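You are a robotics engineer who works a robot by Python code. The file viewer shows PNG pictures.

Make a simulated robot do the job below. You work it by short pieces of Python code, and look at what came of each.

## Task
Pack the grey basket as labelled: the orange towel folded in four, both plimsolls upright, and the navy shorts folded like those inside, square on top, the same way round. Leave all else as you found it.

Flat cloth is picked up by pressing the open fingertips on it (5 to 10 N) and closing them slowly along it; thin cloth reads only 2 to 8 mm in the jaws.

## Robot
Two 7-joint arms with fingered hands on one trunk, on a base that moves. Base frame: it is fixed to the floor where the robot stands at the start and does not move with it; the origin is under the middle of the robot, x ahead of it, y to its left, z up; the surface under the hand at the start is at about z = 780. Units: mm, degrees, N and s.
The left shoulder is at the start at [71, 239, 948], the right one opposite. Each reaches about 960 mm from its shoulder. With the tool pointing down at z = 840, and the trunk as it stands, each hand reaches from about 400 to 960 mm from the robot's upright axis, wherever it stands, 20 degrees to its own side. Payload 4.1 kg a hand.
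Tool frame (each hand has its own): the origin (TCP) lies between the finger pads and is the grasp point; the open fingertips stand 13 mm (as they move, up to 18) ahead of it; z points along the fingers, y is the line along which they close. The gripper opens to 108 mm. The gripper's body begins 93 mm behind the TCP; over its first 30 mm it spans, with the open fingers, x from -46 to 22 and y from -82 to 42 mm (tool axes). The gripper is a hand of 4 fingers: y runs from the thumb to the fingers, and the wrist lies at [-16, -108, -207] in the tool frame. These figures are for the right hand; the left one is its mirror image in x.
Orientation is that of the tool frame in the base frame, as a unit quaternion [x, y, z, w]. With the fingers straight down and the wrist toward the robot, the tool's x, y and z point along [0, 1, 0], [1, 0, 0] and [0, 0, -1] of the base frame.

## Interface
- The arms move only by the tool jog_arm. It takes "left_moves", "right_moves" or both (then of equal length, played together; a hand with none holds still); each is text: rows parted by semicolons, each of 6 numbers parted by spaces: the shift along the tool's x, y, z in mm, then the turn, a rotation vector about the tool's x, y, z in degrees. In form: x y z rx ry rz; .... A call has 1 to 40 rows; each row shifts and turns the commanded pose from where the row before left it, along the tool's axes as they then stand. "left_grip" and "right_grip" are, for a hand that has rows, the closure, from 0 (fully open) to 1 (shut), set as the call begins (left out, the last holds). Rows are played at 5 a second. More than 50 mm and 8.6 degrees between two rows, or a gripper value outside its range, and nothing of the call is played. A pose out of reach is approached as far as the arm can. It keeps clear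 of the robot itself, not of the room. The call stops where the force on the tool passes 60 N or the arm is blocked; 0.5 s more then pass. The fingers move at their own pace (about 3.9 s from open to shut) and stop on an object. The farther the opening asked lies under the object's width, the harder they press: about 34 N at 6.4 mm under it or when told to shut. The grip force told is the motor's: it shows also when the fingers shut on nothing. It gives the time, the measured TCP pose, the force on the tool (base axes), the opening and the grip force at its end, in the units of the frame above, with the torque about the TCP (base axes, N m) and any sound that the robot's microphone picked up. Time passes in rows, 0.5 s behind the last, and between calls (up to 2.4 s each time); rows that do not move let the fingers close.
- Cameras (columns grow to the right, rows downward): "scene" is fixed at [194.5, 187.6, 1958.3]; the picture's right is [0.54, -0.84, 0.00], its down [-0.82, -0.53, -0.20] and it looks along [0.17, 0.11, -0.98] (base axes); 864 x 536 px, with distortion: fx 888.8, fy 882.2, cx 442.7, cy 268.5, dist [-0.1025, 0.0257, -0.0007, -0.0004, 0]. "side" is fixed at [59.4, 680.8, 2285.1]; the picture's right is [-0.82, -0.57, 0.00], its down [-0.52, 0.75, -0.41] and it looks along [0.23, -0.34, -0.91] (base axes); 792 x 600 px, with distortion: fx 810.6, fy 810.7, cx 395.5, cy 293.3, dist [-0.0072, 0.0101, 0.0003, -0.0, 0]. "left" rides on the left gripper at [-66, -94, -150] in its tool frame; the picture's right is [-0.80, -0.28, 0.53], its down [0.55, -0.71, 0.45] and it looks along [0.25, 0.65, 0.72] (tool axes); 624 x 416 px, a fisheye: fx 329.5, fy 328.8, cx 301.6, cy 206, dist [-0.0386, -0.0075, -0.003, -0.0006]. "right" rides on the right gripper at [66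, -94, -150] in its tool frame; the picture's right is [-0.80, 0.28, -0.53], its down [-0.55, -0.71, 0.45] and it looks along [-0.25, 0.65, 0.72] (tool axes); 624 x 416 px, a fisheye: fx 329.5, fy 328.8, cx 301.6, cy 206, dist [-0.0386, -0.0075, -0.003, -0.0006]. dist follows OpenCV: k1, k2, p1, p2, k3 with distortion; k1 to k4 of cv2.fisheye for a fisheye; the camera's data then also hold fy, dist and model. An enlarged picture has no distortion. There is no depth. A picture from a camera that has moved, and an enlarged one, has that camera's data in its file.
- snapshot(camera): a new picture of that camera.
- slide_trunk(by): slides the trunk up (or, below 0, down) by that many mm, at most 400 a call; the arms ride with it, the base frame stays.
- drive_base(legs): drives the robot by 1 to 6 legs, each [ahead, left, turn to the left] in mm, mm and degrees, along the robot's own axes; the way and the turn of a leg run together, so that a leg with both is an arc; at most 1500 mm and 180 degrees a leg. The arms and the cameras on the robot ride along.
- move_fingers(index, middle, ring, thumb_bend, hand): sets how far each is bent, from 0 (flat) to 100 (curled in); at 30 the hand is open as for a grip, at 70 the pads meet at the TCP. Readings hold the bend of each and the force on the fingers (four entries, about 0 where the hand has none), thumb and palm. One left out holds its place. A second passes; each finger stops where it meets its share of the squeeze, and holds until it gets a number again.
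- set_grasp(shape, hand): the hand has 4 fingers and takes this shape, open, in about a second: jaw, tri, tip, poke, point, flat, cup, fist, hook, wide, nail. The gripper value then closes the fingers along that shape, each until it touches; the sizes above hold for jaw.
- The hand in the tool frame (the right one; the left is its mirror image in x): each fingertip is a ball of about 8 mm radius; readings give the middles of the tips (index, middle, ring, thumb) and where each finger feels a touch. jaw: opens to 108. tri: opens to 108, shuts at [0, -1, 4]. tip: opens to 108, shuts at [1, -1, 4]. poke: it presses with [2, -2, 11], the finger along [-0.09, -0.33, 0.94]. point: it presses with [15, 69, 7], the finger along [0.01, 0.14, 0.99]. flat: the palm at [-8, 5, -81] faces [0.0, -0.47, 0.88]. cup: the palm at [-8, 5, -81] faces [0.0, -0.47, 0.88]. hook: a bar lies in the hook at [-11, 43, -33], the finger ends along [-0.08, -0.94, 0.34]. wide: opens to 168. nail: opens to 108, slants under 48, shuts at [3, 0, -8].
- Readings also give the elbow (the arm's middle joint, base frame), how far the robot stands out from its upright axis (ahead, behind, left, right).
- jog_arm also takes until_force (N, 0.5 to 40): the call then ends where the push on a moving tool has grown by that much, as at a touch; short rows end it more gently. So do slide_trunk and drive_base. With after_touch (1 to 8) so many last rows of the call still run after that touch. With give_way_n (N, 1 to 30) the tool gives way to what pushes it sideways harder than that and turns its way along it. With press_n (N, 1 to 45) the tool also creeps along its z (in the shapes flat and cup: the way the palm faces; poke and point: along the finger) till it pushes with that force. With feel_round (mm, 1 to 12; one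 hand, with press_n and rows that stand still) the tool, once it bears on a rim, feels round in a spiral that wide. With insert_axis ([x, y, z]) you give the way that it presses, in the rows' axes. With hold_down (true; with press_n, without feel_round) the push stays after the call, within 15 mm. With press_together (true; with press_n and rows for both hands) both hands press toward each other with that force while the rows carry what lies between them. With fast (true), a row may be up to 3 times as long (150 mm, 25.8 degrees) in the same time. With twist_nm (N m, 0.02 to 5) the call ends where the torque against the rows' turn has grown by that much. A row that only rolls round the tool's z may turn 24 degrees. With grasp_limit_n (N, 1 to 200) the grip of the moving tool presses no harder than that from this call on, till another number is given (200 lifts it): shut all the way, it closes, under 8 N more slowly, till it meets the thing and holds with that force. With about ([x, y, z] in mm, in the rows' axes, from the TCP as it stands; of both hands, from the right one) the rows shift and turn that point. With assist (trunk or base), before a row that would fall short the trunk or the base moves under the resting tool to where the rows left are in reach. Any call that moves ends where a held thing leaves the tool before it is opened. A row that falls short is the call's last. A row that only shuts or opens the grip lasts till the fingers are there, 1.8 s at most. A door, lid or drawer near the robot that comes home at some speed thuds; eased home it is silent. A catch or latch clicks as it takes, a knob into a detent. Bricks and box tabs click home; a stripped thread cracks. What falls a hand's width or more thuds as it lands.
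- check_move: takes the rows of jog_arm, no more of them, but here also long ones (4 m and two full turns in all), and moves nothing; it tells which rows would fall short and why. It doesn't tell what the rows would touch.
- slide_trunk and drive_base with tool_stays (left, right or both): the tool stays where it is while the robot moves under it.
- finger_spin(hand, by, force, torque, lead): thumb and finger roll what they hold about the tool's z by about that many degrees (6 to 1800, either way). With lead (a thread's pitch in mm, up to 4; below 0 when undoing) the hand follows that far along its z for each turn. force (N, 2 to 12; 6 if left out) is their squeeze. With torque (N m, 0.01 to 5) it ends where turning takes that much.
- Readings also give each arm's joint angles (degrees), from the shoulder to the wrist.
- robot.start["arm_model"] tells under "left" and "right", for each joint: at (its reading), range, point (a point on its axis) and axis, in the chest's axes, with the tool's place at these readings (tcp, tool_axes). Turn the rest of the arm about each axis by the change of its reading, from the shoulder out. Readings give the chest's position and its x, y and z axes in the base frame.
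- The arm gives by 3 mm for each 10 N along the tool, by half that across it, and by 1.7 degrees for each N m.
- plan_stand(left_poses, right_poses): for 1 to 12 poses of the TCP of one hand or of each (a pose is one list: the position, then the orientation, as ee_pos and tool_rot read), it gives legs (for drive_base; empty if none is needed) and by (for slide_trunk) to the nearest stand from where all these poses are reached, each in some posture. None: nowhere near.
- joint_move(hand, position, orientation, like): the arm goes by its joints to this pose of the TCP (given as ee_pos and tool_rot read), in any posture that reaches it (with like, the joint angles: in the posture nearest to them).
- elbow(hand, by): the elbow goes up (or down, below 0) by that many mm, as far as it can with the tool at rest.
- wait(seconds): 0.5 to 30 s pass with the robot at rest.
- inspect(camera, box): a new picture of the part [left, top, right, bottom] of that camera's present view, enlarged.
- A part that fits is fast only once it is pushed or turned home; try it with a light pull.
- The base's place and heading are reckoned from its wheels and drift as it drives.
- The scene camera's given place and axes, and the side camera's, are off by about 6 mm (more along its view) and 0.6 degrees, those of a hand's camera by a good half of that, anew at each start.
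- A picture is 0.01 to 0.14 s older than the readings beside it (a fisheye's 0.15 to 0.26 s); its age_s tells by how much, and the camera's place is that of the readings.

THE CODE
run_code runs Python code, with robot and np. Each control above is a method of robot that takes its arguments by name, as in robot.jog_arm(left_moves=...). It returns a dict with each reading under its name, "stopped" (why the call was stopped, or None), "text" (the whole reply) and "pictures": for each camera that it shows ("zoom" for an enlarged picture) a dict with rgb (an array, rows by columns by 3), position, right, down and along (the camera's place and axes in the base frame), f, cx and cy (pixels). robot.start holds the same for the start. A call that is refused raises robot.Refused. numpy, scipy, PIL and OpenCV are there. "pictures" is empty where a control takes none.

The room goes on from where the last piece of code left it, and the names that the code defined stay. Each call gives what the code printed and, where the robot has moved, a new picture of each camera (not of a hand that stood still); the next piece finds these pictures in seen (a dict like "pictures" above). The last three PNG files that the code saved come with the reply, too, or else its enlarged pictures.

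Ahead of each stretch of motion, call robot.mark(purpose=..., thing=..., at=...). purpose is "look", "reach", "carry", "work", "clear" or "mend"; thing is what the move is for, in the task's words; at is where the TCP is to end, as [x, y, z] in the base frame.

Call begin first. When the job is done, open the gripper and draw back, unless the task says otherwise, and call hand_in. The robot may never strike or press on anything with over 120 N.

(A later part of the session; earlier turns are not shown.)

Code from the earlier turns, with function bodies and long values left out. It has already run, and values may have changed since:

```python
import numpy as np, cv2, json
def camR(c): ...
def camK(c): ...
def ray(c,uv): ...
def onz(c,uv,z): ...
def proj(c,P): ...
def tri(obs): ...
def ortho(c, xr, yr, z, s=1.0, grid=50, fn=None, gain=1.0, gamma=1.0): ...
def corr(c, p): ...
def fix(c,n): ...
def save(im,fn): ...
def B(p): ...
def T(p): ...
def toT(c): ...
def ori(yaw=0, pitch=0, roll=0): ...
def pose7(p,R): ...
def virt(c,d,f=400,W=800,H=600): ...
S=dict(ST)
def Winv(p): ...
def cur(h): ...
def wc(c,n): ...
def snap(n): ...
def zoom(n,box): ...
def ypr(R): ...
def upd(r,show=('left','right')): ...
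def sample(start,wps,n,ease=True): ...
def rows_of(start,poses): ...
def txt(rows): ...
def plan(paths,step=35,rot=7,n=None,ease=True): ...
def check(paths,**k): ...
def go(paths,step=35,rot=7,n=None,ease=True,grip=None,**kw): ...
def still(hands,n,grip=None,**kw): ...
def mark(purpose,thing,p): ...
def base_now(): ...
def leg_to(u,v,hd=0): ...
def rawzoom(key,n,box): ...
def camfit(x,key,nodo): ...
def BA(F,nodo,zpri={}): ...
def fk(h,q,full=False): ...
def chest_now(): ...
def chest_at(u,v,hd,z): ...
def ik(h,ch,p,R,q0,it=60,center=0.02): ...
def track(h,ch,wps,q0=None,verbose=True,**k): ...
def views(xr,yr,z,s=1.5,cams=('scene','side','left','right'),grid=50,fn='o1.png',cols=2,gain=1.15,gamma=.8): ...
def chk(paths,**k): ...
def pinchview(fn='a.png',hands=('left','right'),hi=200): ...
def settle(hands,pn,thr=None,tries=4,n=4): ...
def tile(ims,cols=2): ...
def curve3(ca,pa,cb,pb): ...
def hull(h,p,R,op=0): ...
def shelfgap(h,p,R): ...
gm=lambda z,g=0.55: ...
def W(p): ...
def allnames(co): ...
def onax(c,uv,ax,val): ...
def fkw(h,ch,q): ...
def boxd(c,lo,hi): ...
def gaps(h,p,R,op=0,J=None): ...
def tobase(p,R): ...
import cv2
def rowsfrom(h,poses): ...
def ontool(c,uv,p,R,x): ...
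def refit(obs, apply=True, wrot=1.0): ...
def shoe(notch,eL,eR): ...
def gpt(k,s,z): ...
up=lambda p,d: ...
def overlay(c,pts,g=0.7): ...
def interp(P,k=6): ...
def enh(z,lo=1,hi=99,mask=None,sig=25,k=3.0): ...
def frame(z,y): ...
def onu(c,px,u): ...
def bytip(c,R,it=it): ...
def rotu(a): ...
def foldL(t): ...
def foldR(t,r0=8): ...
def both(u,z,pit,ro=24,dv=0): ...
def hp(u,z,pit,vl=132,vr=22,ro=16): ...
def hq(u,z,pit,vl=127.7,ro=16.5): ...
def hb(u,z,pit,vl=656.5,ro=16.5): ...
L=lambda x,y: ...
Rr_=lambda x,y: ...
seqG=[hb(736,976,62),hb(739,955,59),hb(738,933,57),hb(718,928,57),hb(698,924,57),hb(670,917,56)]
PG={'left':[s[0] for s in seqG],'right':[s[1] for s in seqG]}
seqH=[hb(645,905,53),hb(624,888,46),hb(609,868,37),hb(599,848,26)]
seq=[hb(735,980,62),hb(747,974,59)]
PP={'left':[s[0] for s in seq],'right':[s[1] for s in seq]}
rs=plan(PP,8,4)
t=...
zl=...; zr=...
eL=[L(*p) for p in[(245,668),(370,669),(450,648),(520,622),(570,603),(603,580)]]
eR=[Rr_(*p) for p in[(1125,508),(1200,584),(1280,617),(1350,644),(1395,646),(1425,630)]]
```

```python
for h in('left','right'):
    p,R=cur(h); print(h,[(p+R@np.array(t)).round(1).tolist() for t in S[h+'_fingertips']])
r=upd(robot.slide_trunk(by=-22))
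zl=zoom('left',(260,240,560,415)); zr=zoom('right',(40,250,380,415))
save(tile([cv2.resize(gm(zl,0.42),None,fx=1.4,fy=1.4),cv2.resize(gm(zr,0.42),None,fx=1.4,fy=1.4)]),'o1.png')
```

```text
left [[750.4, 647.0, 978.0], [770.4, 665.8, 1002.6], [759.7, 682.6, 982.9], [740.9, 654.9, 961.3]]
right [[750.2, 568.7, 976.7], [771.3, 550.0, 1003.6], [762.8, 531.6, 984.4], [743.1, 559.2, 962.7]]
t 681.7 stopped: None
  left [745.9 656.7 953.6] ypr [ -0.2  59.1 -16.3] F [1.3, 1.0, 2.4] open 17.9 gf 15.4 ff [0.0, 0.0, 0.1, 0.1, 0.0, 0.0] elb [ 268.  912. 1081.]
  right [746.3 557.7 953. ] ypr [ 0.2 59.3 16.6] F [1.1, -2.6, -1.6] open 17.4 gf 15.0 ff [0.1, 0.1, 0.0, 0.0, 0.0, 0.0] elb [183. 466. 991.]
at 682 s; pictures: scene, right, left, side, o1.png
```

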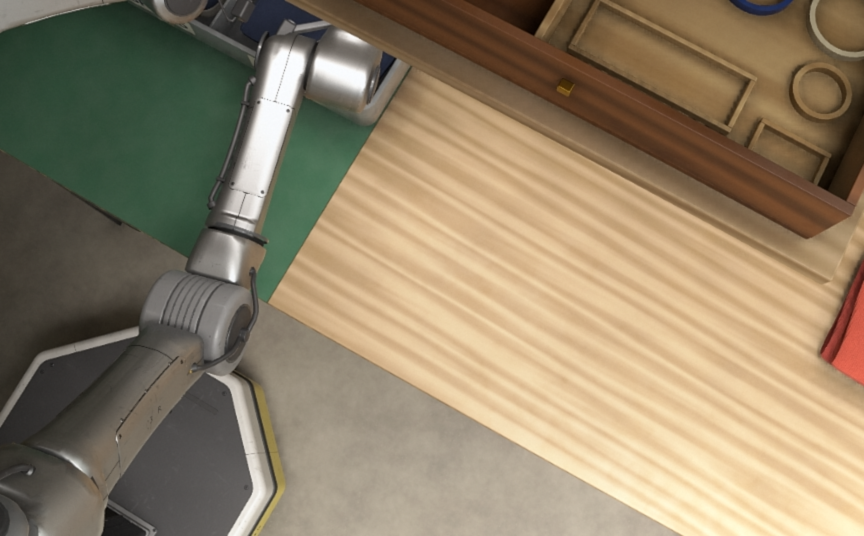

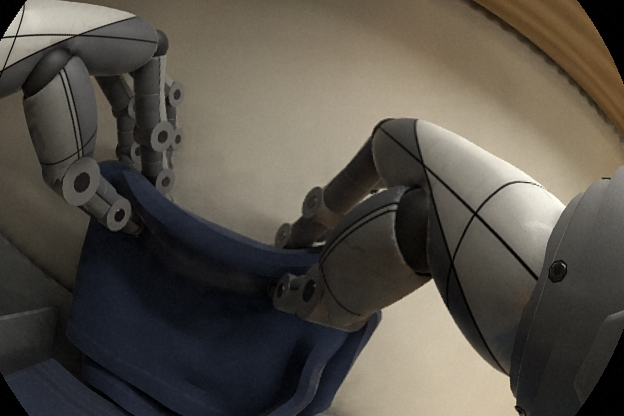

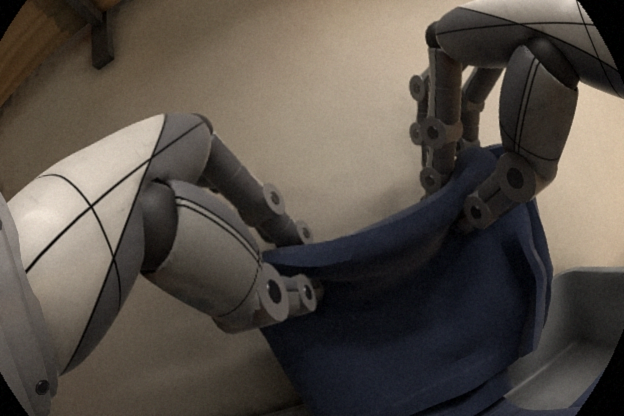

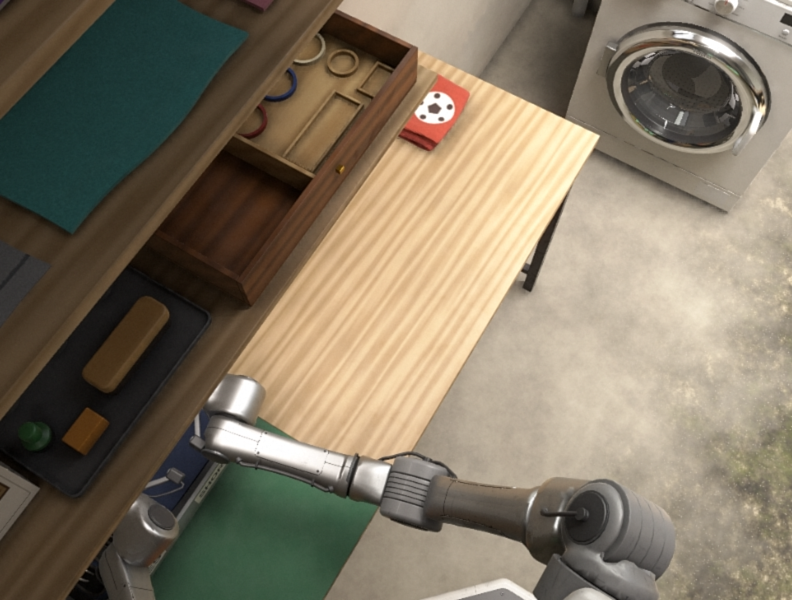

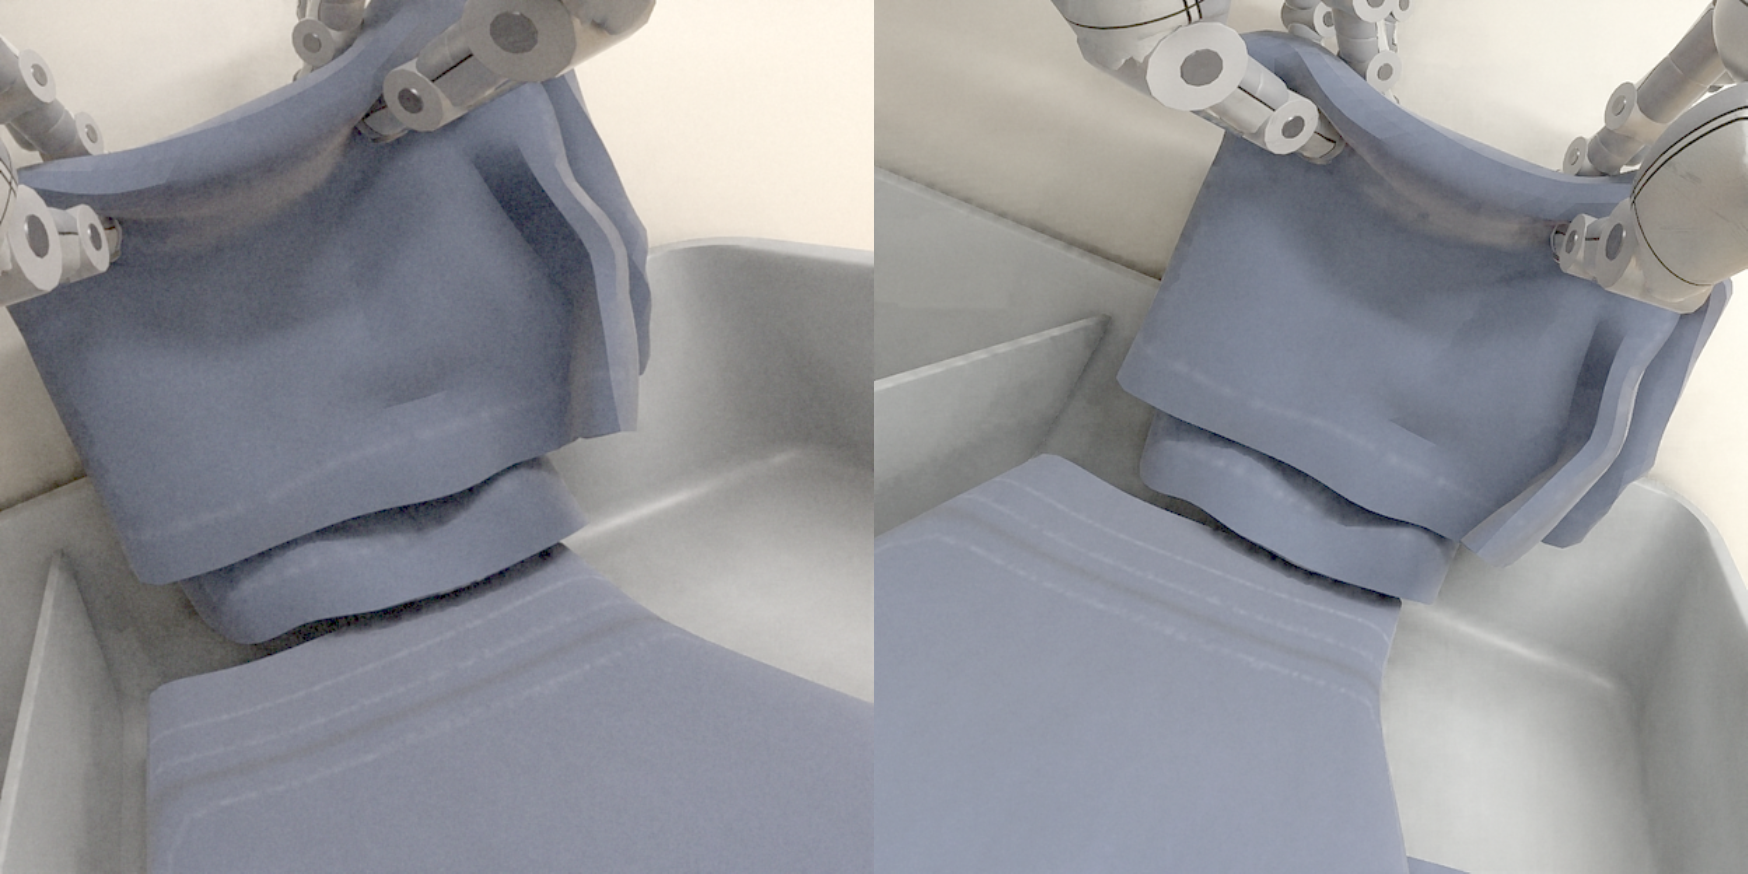

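```python
print('corner',tri([(zl,L(586,525)),(zr,Rr_(1434,603))]))
print('hem left',tri([(zl,L(140,580)),(zr,Rr_(1118,380))]),'outer right',tri([(zl,L(636,429)),(zr,Rr_(1505,566))]))
print('model corners',tri([(zl,L(152,688)),(zr,Rr_(1048,453))]))
for z in(815,819): print(z,[onz(zl,L(*p),z)[:2].round(0).tolist() for p in[(250,643),(330,617),(420,598),(500,567)]],[onz(zr,Rr_(*p),z)[:2].round(0).tolist() for p in[(1145,485),(1200,507),(1280,558),(1370,590)]])
seq=[hb(745,968,59),hb(741,976,59),hb(730,973,59),hb(718,969,59),hb(702,962,59)]
PP={'left':[s[0] for s in seq],'right':[s[1] for s in seq]}
chk(PP,step=7,rot=4)
```

```text
corner (array([763. , 554.4, 802.2]), [0.8, 0.8])
hem left (array([759.4, 688.6, 834.4]), [0.3, 0.3]) outer right (array([740. , 539.8, 836.6]), [0.6, 0.6])
model corners (array([758.7, 697. , 806.3]), [0.1, 0.1])
815 [[749.0, 662.0], [748.0, 638.0], [743.0, 612.0], [743.0, 589.0]] [[749.0, 659.0], [749.0, 639.0], [742.0, 607.0], [743.0, 577.0]]
819 [[744.0, 661.0], [742.0, 638.0], [738.0, 613.0], [738.0, 590.0]] [[744.0, 656.0], [743.0, 638.0], [737.0, 607.0], [738.0, 577.0]]
13 rows: ['every row is in reach']
at 682 s; pictures: scene, side
```

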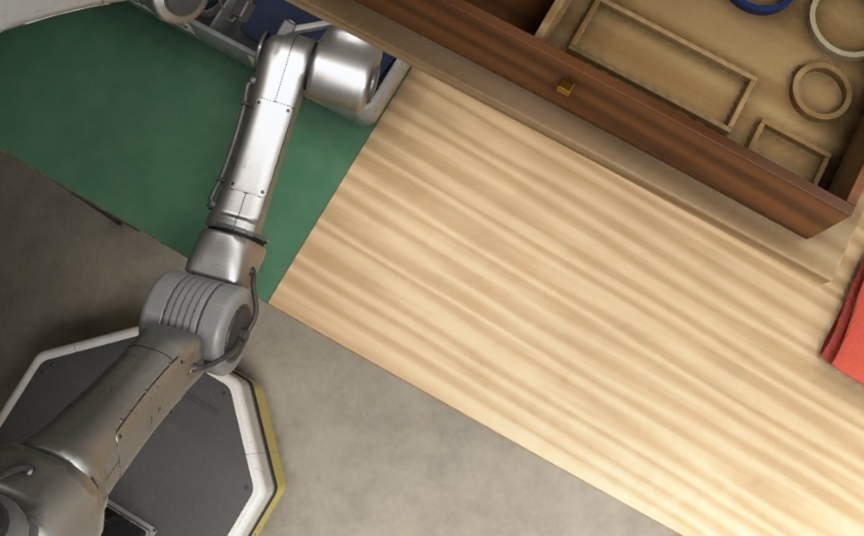

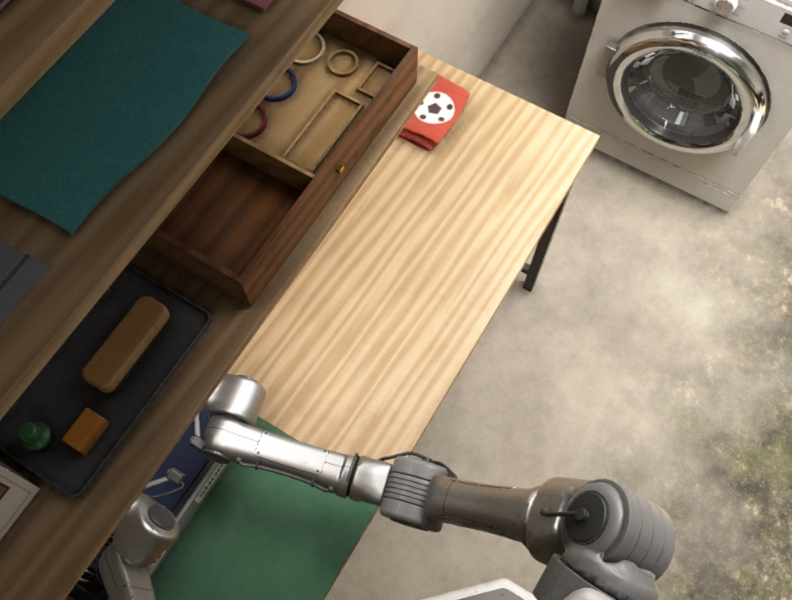

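```python
mark('mend','navy shorts',(702,607,962))
r=go(PP,step=7,rot=4)
zl=zoom('left',(260,240,560,415)); zr=zoom('right',(40,250,380,415))
save(tile([cv2.resize(gm(zl,0.42),None,fx=1.4,fy=1.4),cv2.resize(gm(zr,0.42),None,fx=1.4,fy=1.4)]),'o1.png')
```

```text
t 685.2 stopped: None
  > left joints allow a turn about the tool's z of: [110.0, -60.0]
  > right joints allow a turn about the tool's z of: [0.0, -320.0]
  left [702.1 656.7 961.8] ypr [ -0.2  59.1 -16.4] F [1.4, 2.8, 2.6] open 17.9 gf 15.1 ff [0.0, 0.1, 0.0, 0.0, 0.0, 0.1] elb [ 242.  953. 1050.]
  right [703.5 557.4 961.7] ypr [-0.3 59.  16.7] F [2.5, -0.7, -1.7] open 17.4 gf 15.6 ff [0.1, 0.0, 0.0, 0.0, 0.0, 0.0] elb [138. 473. 959.]
at 686 s; pictures: scene, right, left, side, o1.png
```

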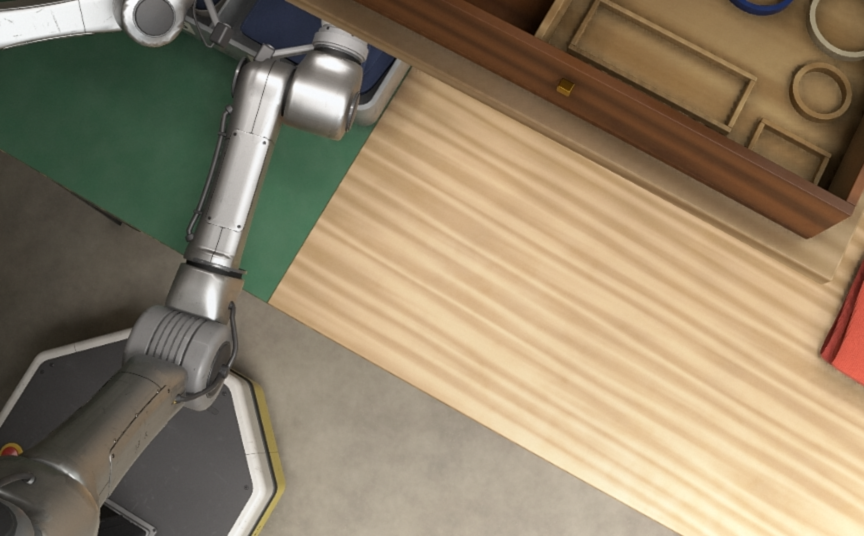

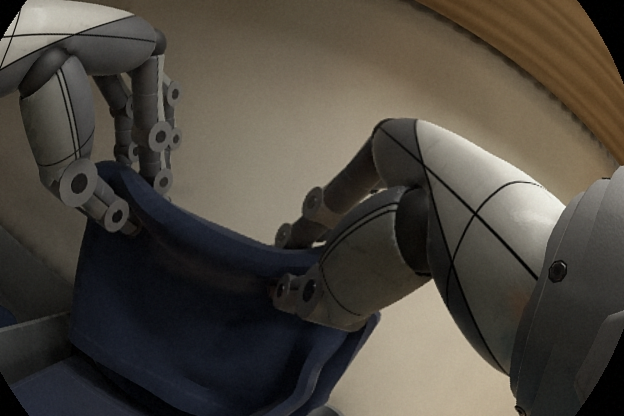

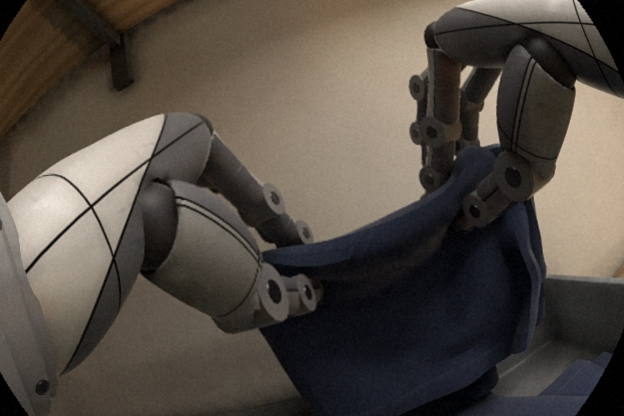

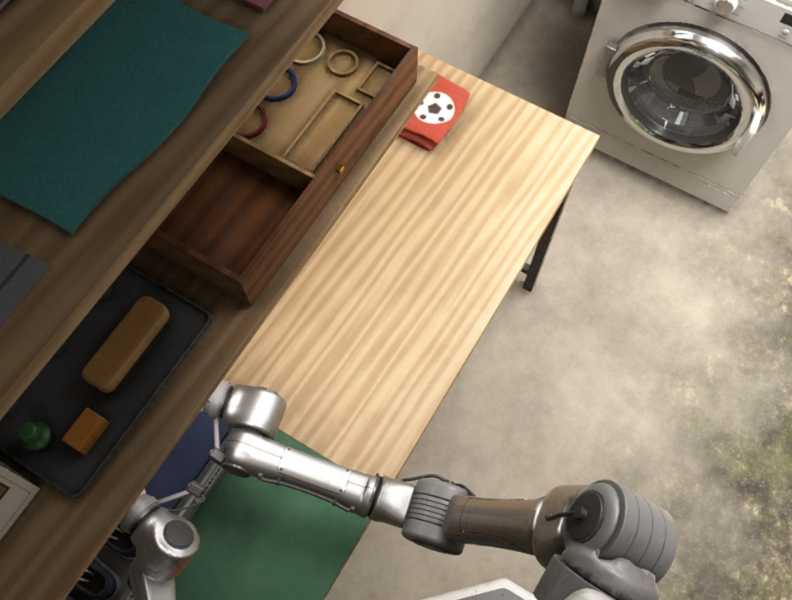

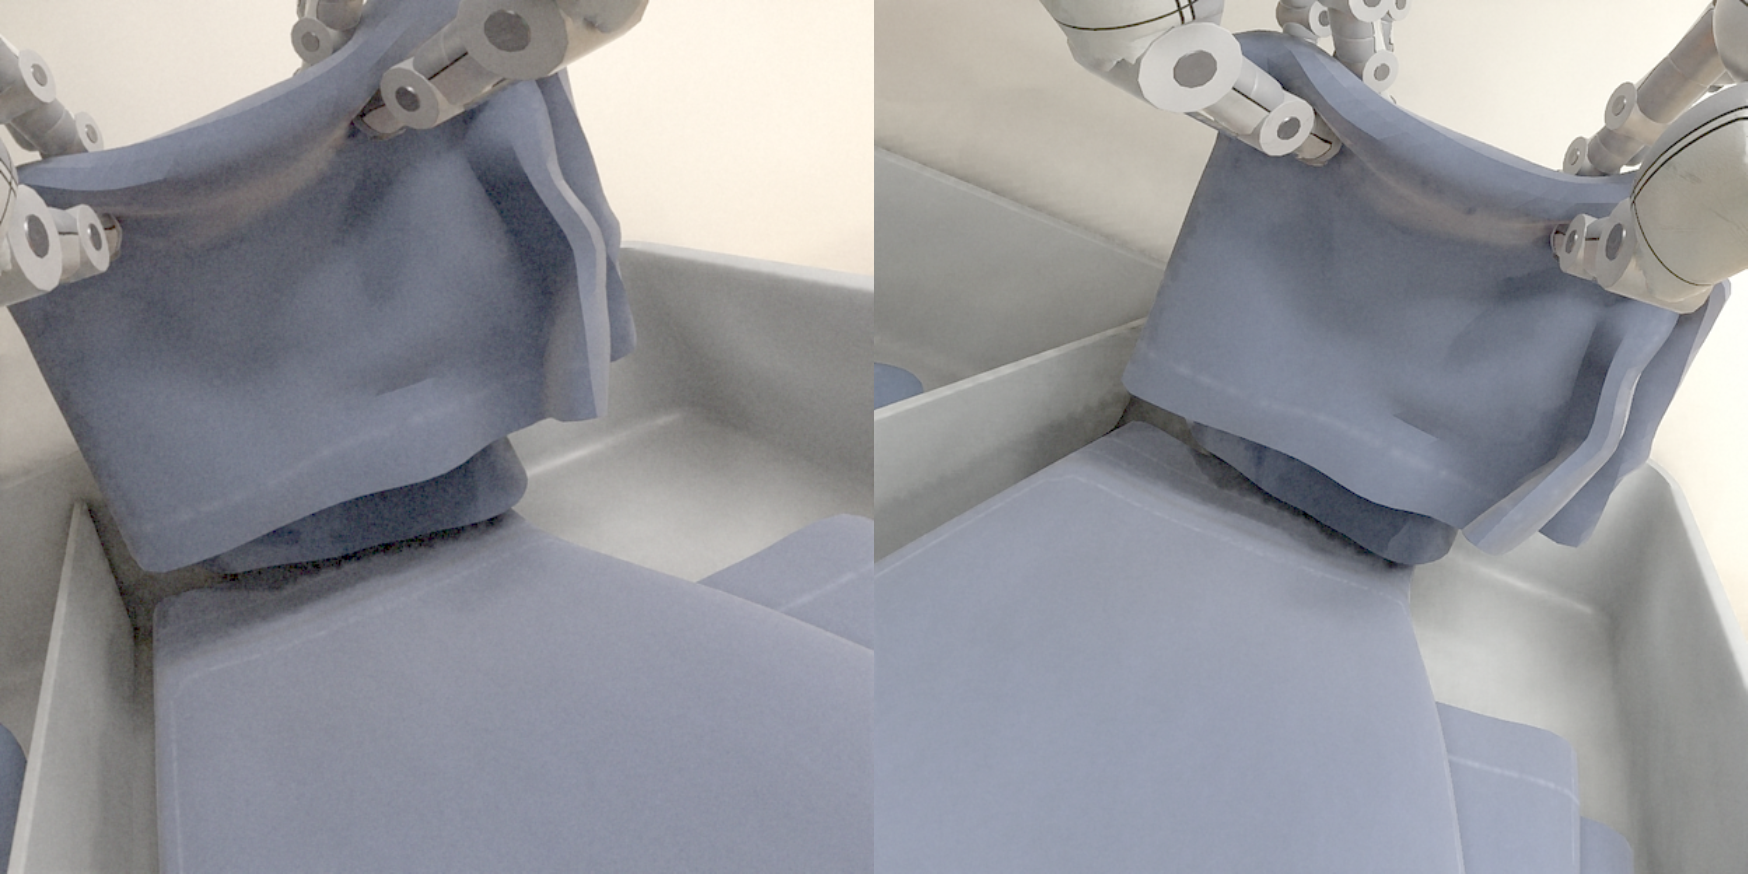

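```python
for z in(813,817): print(z,[onz(zl,L(*p),z)[:2].round(0).tolist() for p in[(230,572),(320,559),(400,540),(470,522),(510,508)]],[onz(zr,Rr_(*p),z)[:2].round(0).tolist() for p in[(1200,448),(1260,488),(1330,528),(1400,563)]])
print('waist right corner',tri([(zl,L(526,488)),(zr,Rr_(1450,552))]))
print('hem left',tri([(zl,L(143,569)),(zr,Rr_(1126,389))]),'outer right',tri([(zl,L(604,416)),(zr,Rr_(1496,555))]),'inner right',tri([(zl,L(632,351)),(zr,Rr_(1580,545))]))
print('hem mid',tri([(zl,L(541,421)),(zr,Rr_(1464,528))]), 'kink',tri([(zl,L(438,378)),(zr,Rr_(1440,440))]))
print('model hem corner',tri([(zl,L(842,514)),(zr,Rr_(1570,740))]))
```

```text
813 [[751.0, 665.0], [740.0, 633.0], [735.0, 605.0], [731.0, 582.0], [731.0, 569.0]] [[748.0, 664.0], [739.0, 633.0], [733.0, 601.0], [730.0, 571.0]]
817 [[744.0, 665.0], [735.0, 633.0], [729.0, 606.0], [726.0, 584.0], [725.0, 571.0]] [[742.0, 661.0], [734.0, 631.0], [728.0, 600.0], [724.0, 571.0]]
waist right corner (array([756.1, 552.4, 801.9]), [2.4, 2.4])
hem left (array([726.7, 689.6, 837.5]), [1.3, 1.3]) outer right (array([699.8, 543.3, 847.1]), [0.5, 0.5]) inner right (array([732.4, 507.7, 840.4]), [1.0, 1.0])
hem mid (array([708.9, 555.7, 845.7]), [0.9, 0.9]) kink (array([716. , 575.5, 864.4]), [0.2, 0.2])
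model hem corner (array([704.6, 496.5, 800.8]), [0.0, 0.0])
at 686 s; pictures: none, as the robot has not moved
```

```python
seq=[hb(690,956,59),hb(680,948,59),hb(677,942,59)]
PP={'left':[s[0] for s in seq],'right':[s[1] for s in seq]}
mark('carry','navy shorts',(595,607,848))
r=go(PP,step=7,rot=4)
def look(bl=(260,240,560,415),br=(40,250,380,415),g=0.42):
    global zl,zr
    zl=zoom('left',bl); zr=zoom('right',br)
    save(tile([cv2.resize(gm(zl,g),None,fx=1.4,fy=1.4),cv2.resize(gm(zr,g),None,fx=1.4,fy=1.4)]),'o1.png')
look()
```

```text
t 688.3 stopped: None
  > left joints allow a turn about the tool's z of: [140.0, -60.0]
  > right joints allow a turn about the tool's z of: [0.0, -320.0]
  left [676.4 656.  942. ] ypr [ -0.2  59.1 -16.4] F [2.0, 1.4, 2.6] open 17.9 gf 15.0 ff [0.0, 0.1, 0.0, 0.0, 0.0, 0.0] elb [ 226.  962. 1033.]
  right [677.2 556.6 942. ] ypr [-0.3 59.  16.7] F [2.1, -1.9, -3.0] open 17.4 gf 15.3 ff [0.0, 0.0, 0.0, 0.0, 0.1, 0.1] elb [113. 472. 944.]
at 689 s; pictures: scene, right, left, side, o1.png
```

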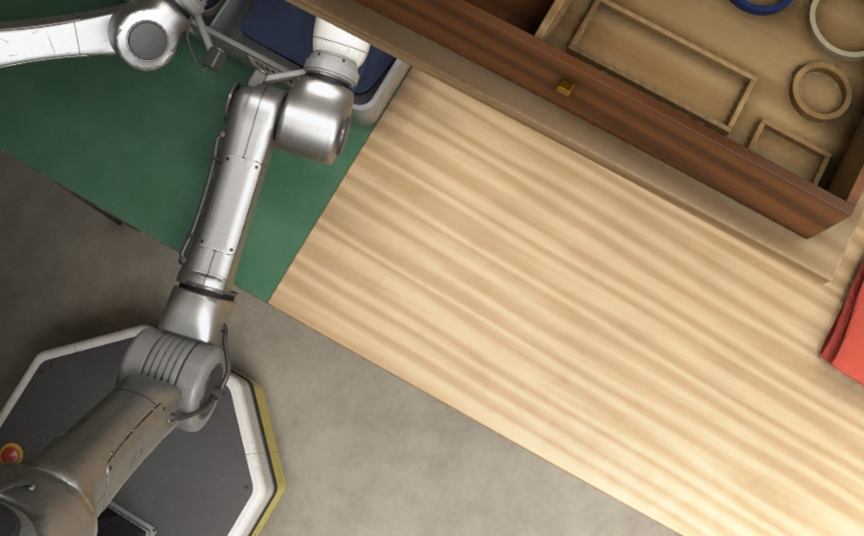

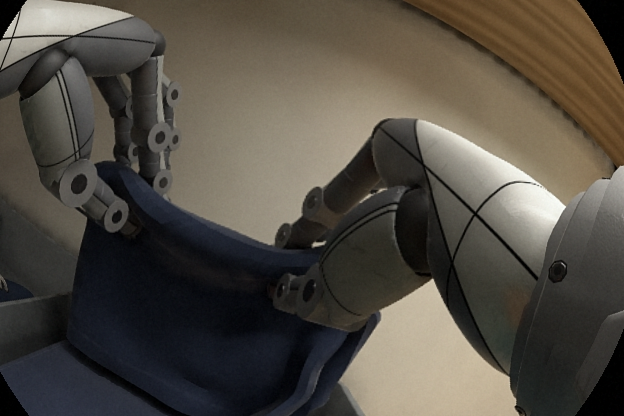

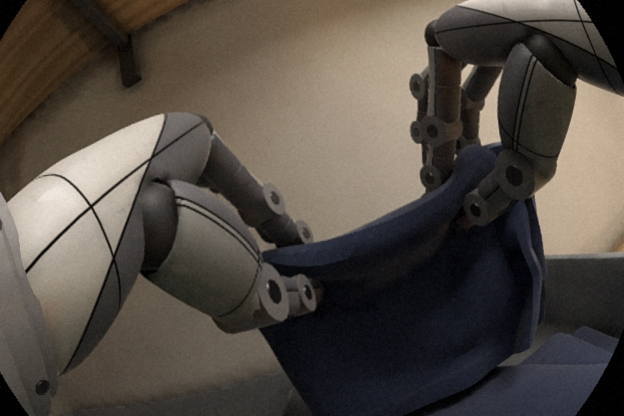

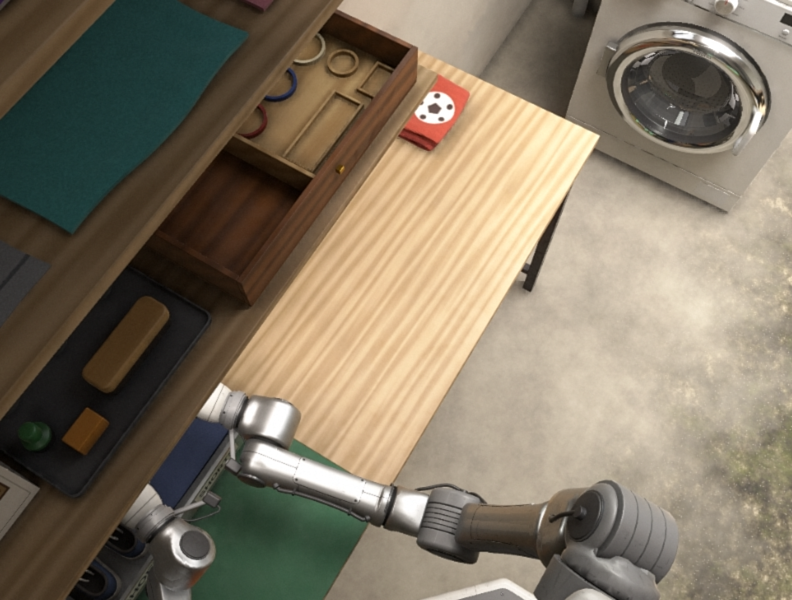

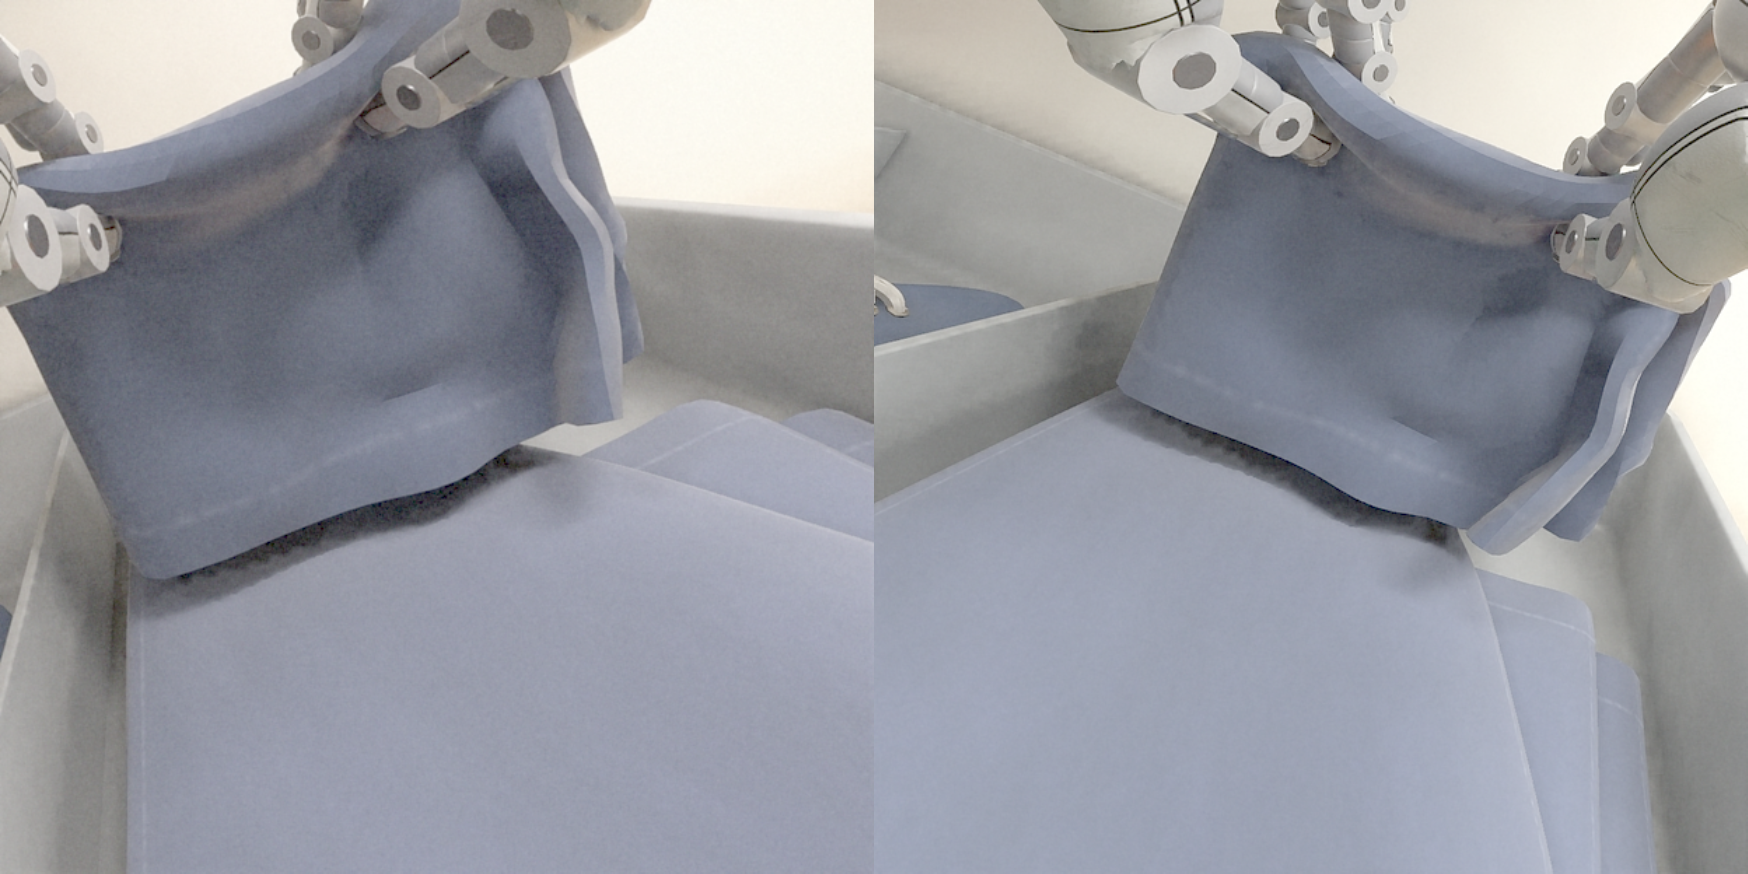

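```python
print('hem left',tri([(zl,L(142,574)),(zr,Rr_(1118,386))]),'outer right',tri([(zl,L(620,419)),(zr,Rr_(1496,555))]),'inner right',tri([(zl,L(641,351)),(zr,Rr_(1593,539))]))
print('hem mid',tri([(zl,L(553,424)),(zr,Rr_(1464,528))]), 'kink',tri([(zl,L(445,383)),(zr,Rr_(1440,441))]))
print('model hem corner',tri([(zl,L(708,400)),(zr,Rr_(1588,603))]))
for z in(816,820,824): print(z,[onz(zl,L(*p),z)[:2].round(0).tolist() for p in[(230,560),(330,516),(420,492),(490,460)]],[onz(zr,Rr_(*p),z)[:2].round(0).tolist() for p in[(1200,426),(1290,463),(1370,505),(1430,517)]])
print('shadow front',[onz(zl,L(*p),813)[:2].round(0).tolist() for p in[(170,608),(280,568),(380,532),(450,510)]])
```

```text
hem left (array([693.1, 687.7, 821.6]), [0.7, 0.7]) outer right (array([666.5, 543.5, 830.8]), [0.4, 0.4]) inner right (array([717.5, 498.6, 815.5]), [1.2, 1.2])
hem mid (array([677.1, 555.3, 828.5]), [0.0, 0.0]) kink (array([688.1, 574.4, 844.2]), [0.7, 0.7])
model hem corner (array([702.5, 496.7, 803.3]), [0.7, 0.7])
816 [[694.0, 659.0], [696.0, 624.0], [691.0, 596.0], [693.0, 571.0]] [[697.0, 657.0], [696.0, 622.0], [691.0, 588.0], [696.0, 567.0]]
820 [[688.0, 659.0], [690.0, 624.0], [685.0, 597.0], [686.0, 573.0]] [[691.0, 655.0], [690.0, 620.0], [685.0, 588.0], [690.0, 567.0]]
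824 [[682.0, 658.0], [683.0, 625.0], [679.0, 598.0], [680.0, 575.0]] [[684.0, 652.0], [683.0, 619.0], [678.0, 588.0], [683.0, 567.0]]
shadow front [[689.0, 682.0], [688.0, 645.0], [686.0, 613.0], [684.0, 591.0]]
at 689 s; pictures: none, as the robot has not moved
```

```python
seq=[hb(694,943,59)]
PP={'left':[s[0] for s in seq],'right':[s[1] for s in seq]}
r=go(PP,step=7,rot=4)
look()
```

```text
t 691.3 stopped: None
  > left joints allow a turn about the tool's z of: [120.0, -60.0]
  > right joints allow a turn about the tool's z of: [10.0, -320.0]
  left [694.1 656.9 942.1] ypr [  0.2  58.5 -16.7] F [0.4, 1.3, 2.6] open 17.9 gf 14.6 ff [0.0, 0.0, 0.0, 0.1, 0.0, 0.0] elb [ 236.  951. 1043.]
  right [694.2 557.3 942.9] ypr [ 0.6 58.9 16. ] F [1.5, -0.1, -4.0] open 17.4 gf 14.8 ff [0.0, 0.1, 0.0, 0.0, 0.0, 0.1] elb [130. 469. 953.]
at 691 s; pictures: scene, right, left, side, o1.png
```

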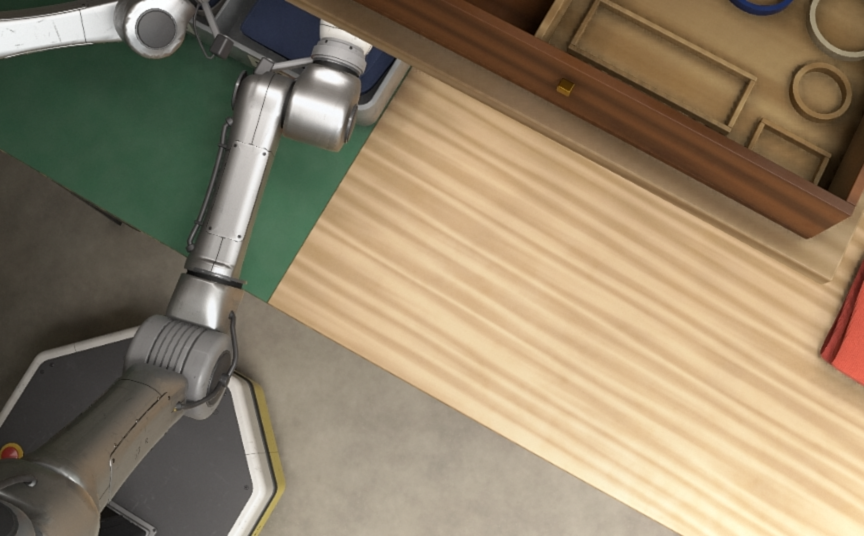

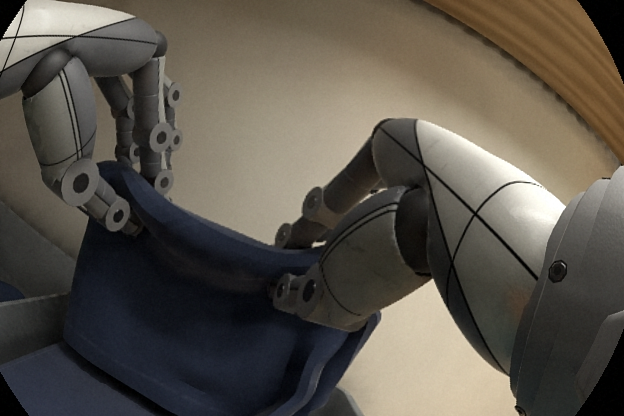

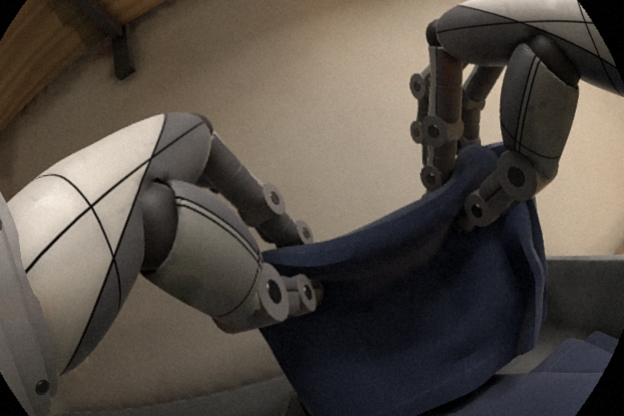

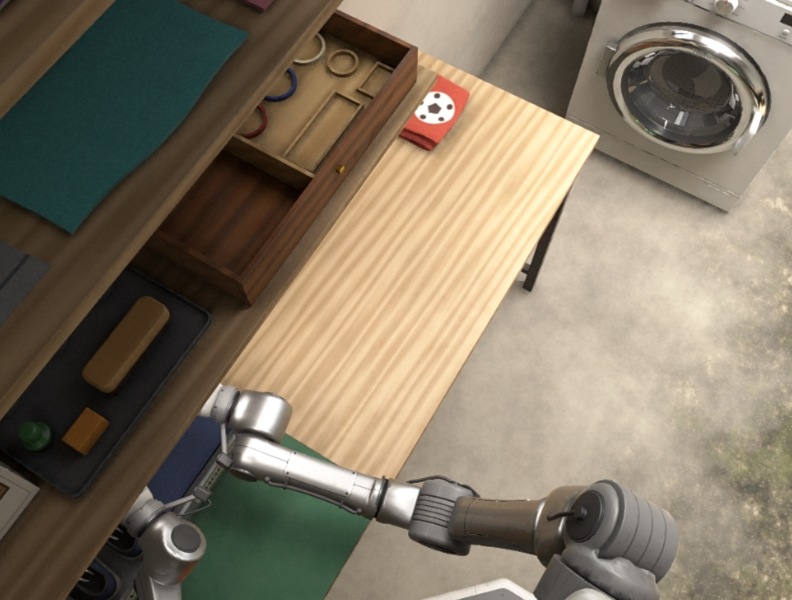

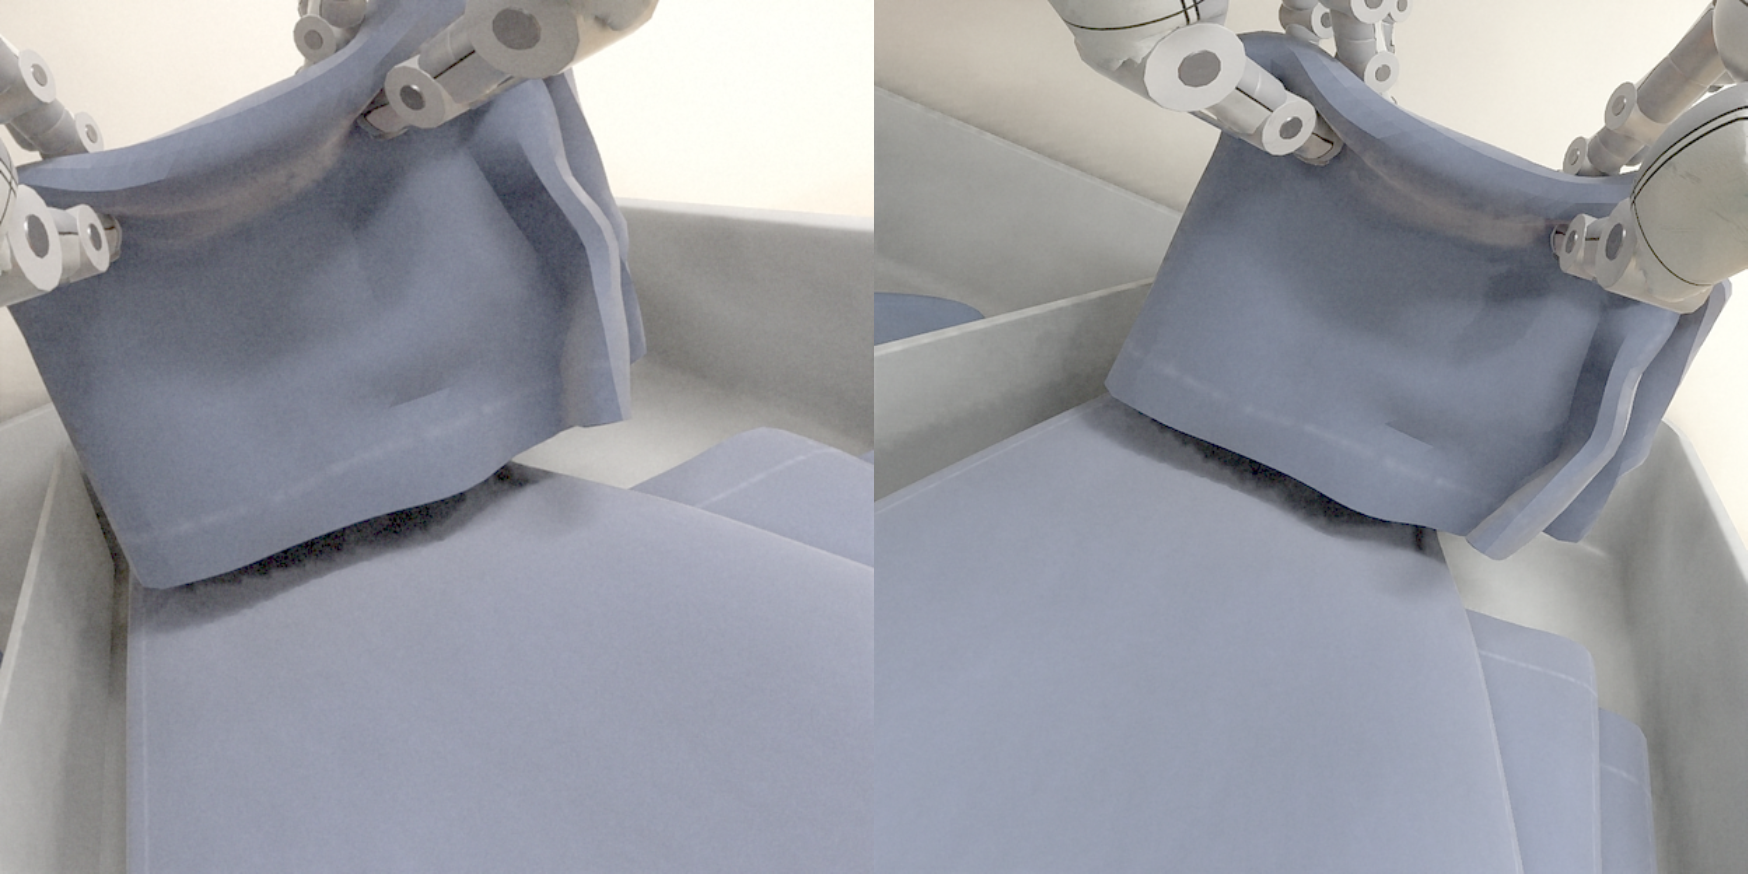

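```python
print('hem left',tri([(zl,L(143,585)),(zr,Rr_(1106,389))]),'outer right',tri([(zl,L(628,419)),(zr,Rr_(1500,560))]),'inner right',tri([(zl,L(645,352)),(zr,Rr_(1582,540))]))
print('hem mid',tri([(zl,L(562,428)),(zr,Rr_(1465,536))]), 'kink',tri([(zl,L(450,389)),(zr,Rr_(1438,446))]))
for z in(820,824): print(z,[onz(zl,L(*p),z)[:2].round(0).tolist() for p in[(230,569),(330,530),(420,503),(490,473)]])
print('shadow front',[onz(zl,L(*p),813)[:2].round(0).tolist() for p in[(170,630),(280,587),(380,553),(450,533)]])
```

```text
hem left (array([701.9, 687. , 823.6]), [0.9, 0.9]) outer right (array([684.1, 541.4, 830.4]), [0.0, 0.0]) inner right (array([717.2, 508.2, 825.1]), [0.4, 0.4])
hem mid (array([693.7, 553.8, 827.5]), [0.5, 0.5]) kink (array([704.2, 574.5, 843.3]), [0.5, 0.5])
820 [[702.0, 660.0], [702.0, 627.0], [699.0, 599.0], [700.0, 576.0]]
824 [[696.0, 659.0], [696.0, 627.0], [693.0, 600.0], [694.0, 578.0]]
shadow front [[698.0, 683.0], [698.0, 647.0], [697.0, 616.0], [694.0, 596.0]]
at 691 s; pictures: none, as the robot has not moved
```

```python
seq=[hb(693,936,59),hb(679,932.5,58),hb(666,928,57),hb(651,921,56),hb(638,911,54)]
PP={'left':[s[0] for s in seq],'right':[s[1] for s in seq]}
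r=go(PP,step=7,rot=4)
look(bl=(260,200,580,415),br=(30,210,390,415))
```

```text
t 694.5 stopped: None
  > left joints allow a turn about the tool's z of: [140.0, -60.0]
  > right joints allow a turn about the tool's z of: [0.0, -320.0]
  left [638.3 656.6 911.1] ypr [  0.4  54.2 -16.7] F [1.7, 2.6, 2.2] open 17.9 gf 14.6 ff [0.0, 0.1, 0.1, 0.0, 0.1, 0.0] elb [ 202.  975. 1010.]
  right [638.5 557.3 910.8] ypr [ 0.1 54.  16.5] F [2.4, -1.1, -2.2] open 17.4 gf 15.8 ff [0.1, 0.0, 0.0, 0.0, 0.1, 0.0] elb [ 77. 470. 927.]
at 695 s; pictures: scene, right, left, side, o1.png
```

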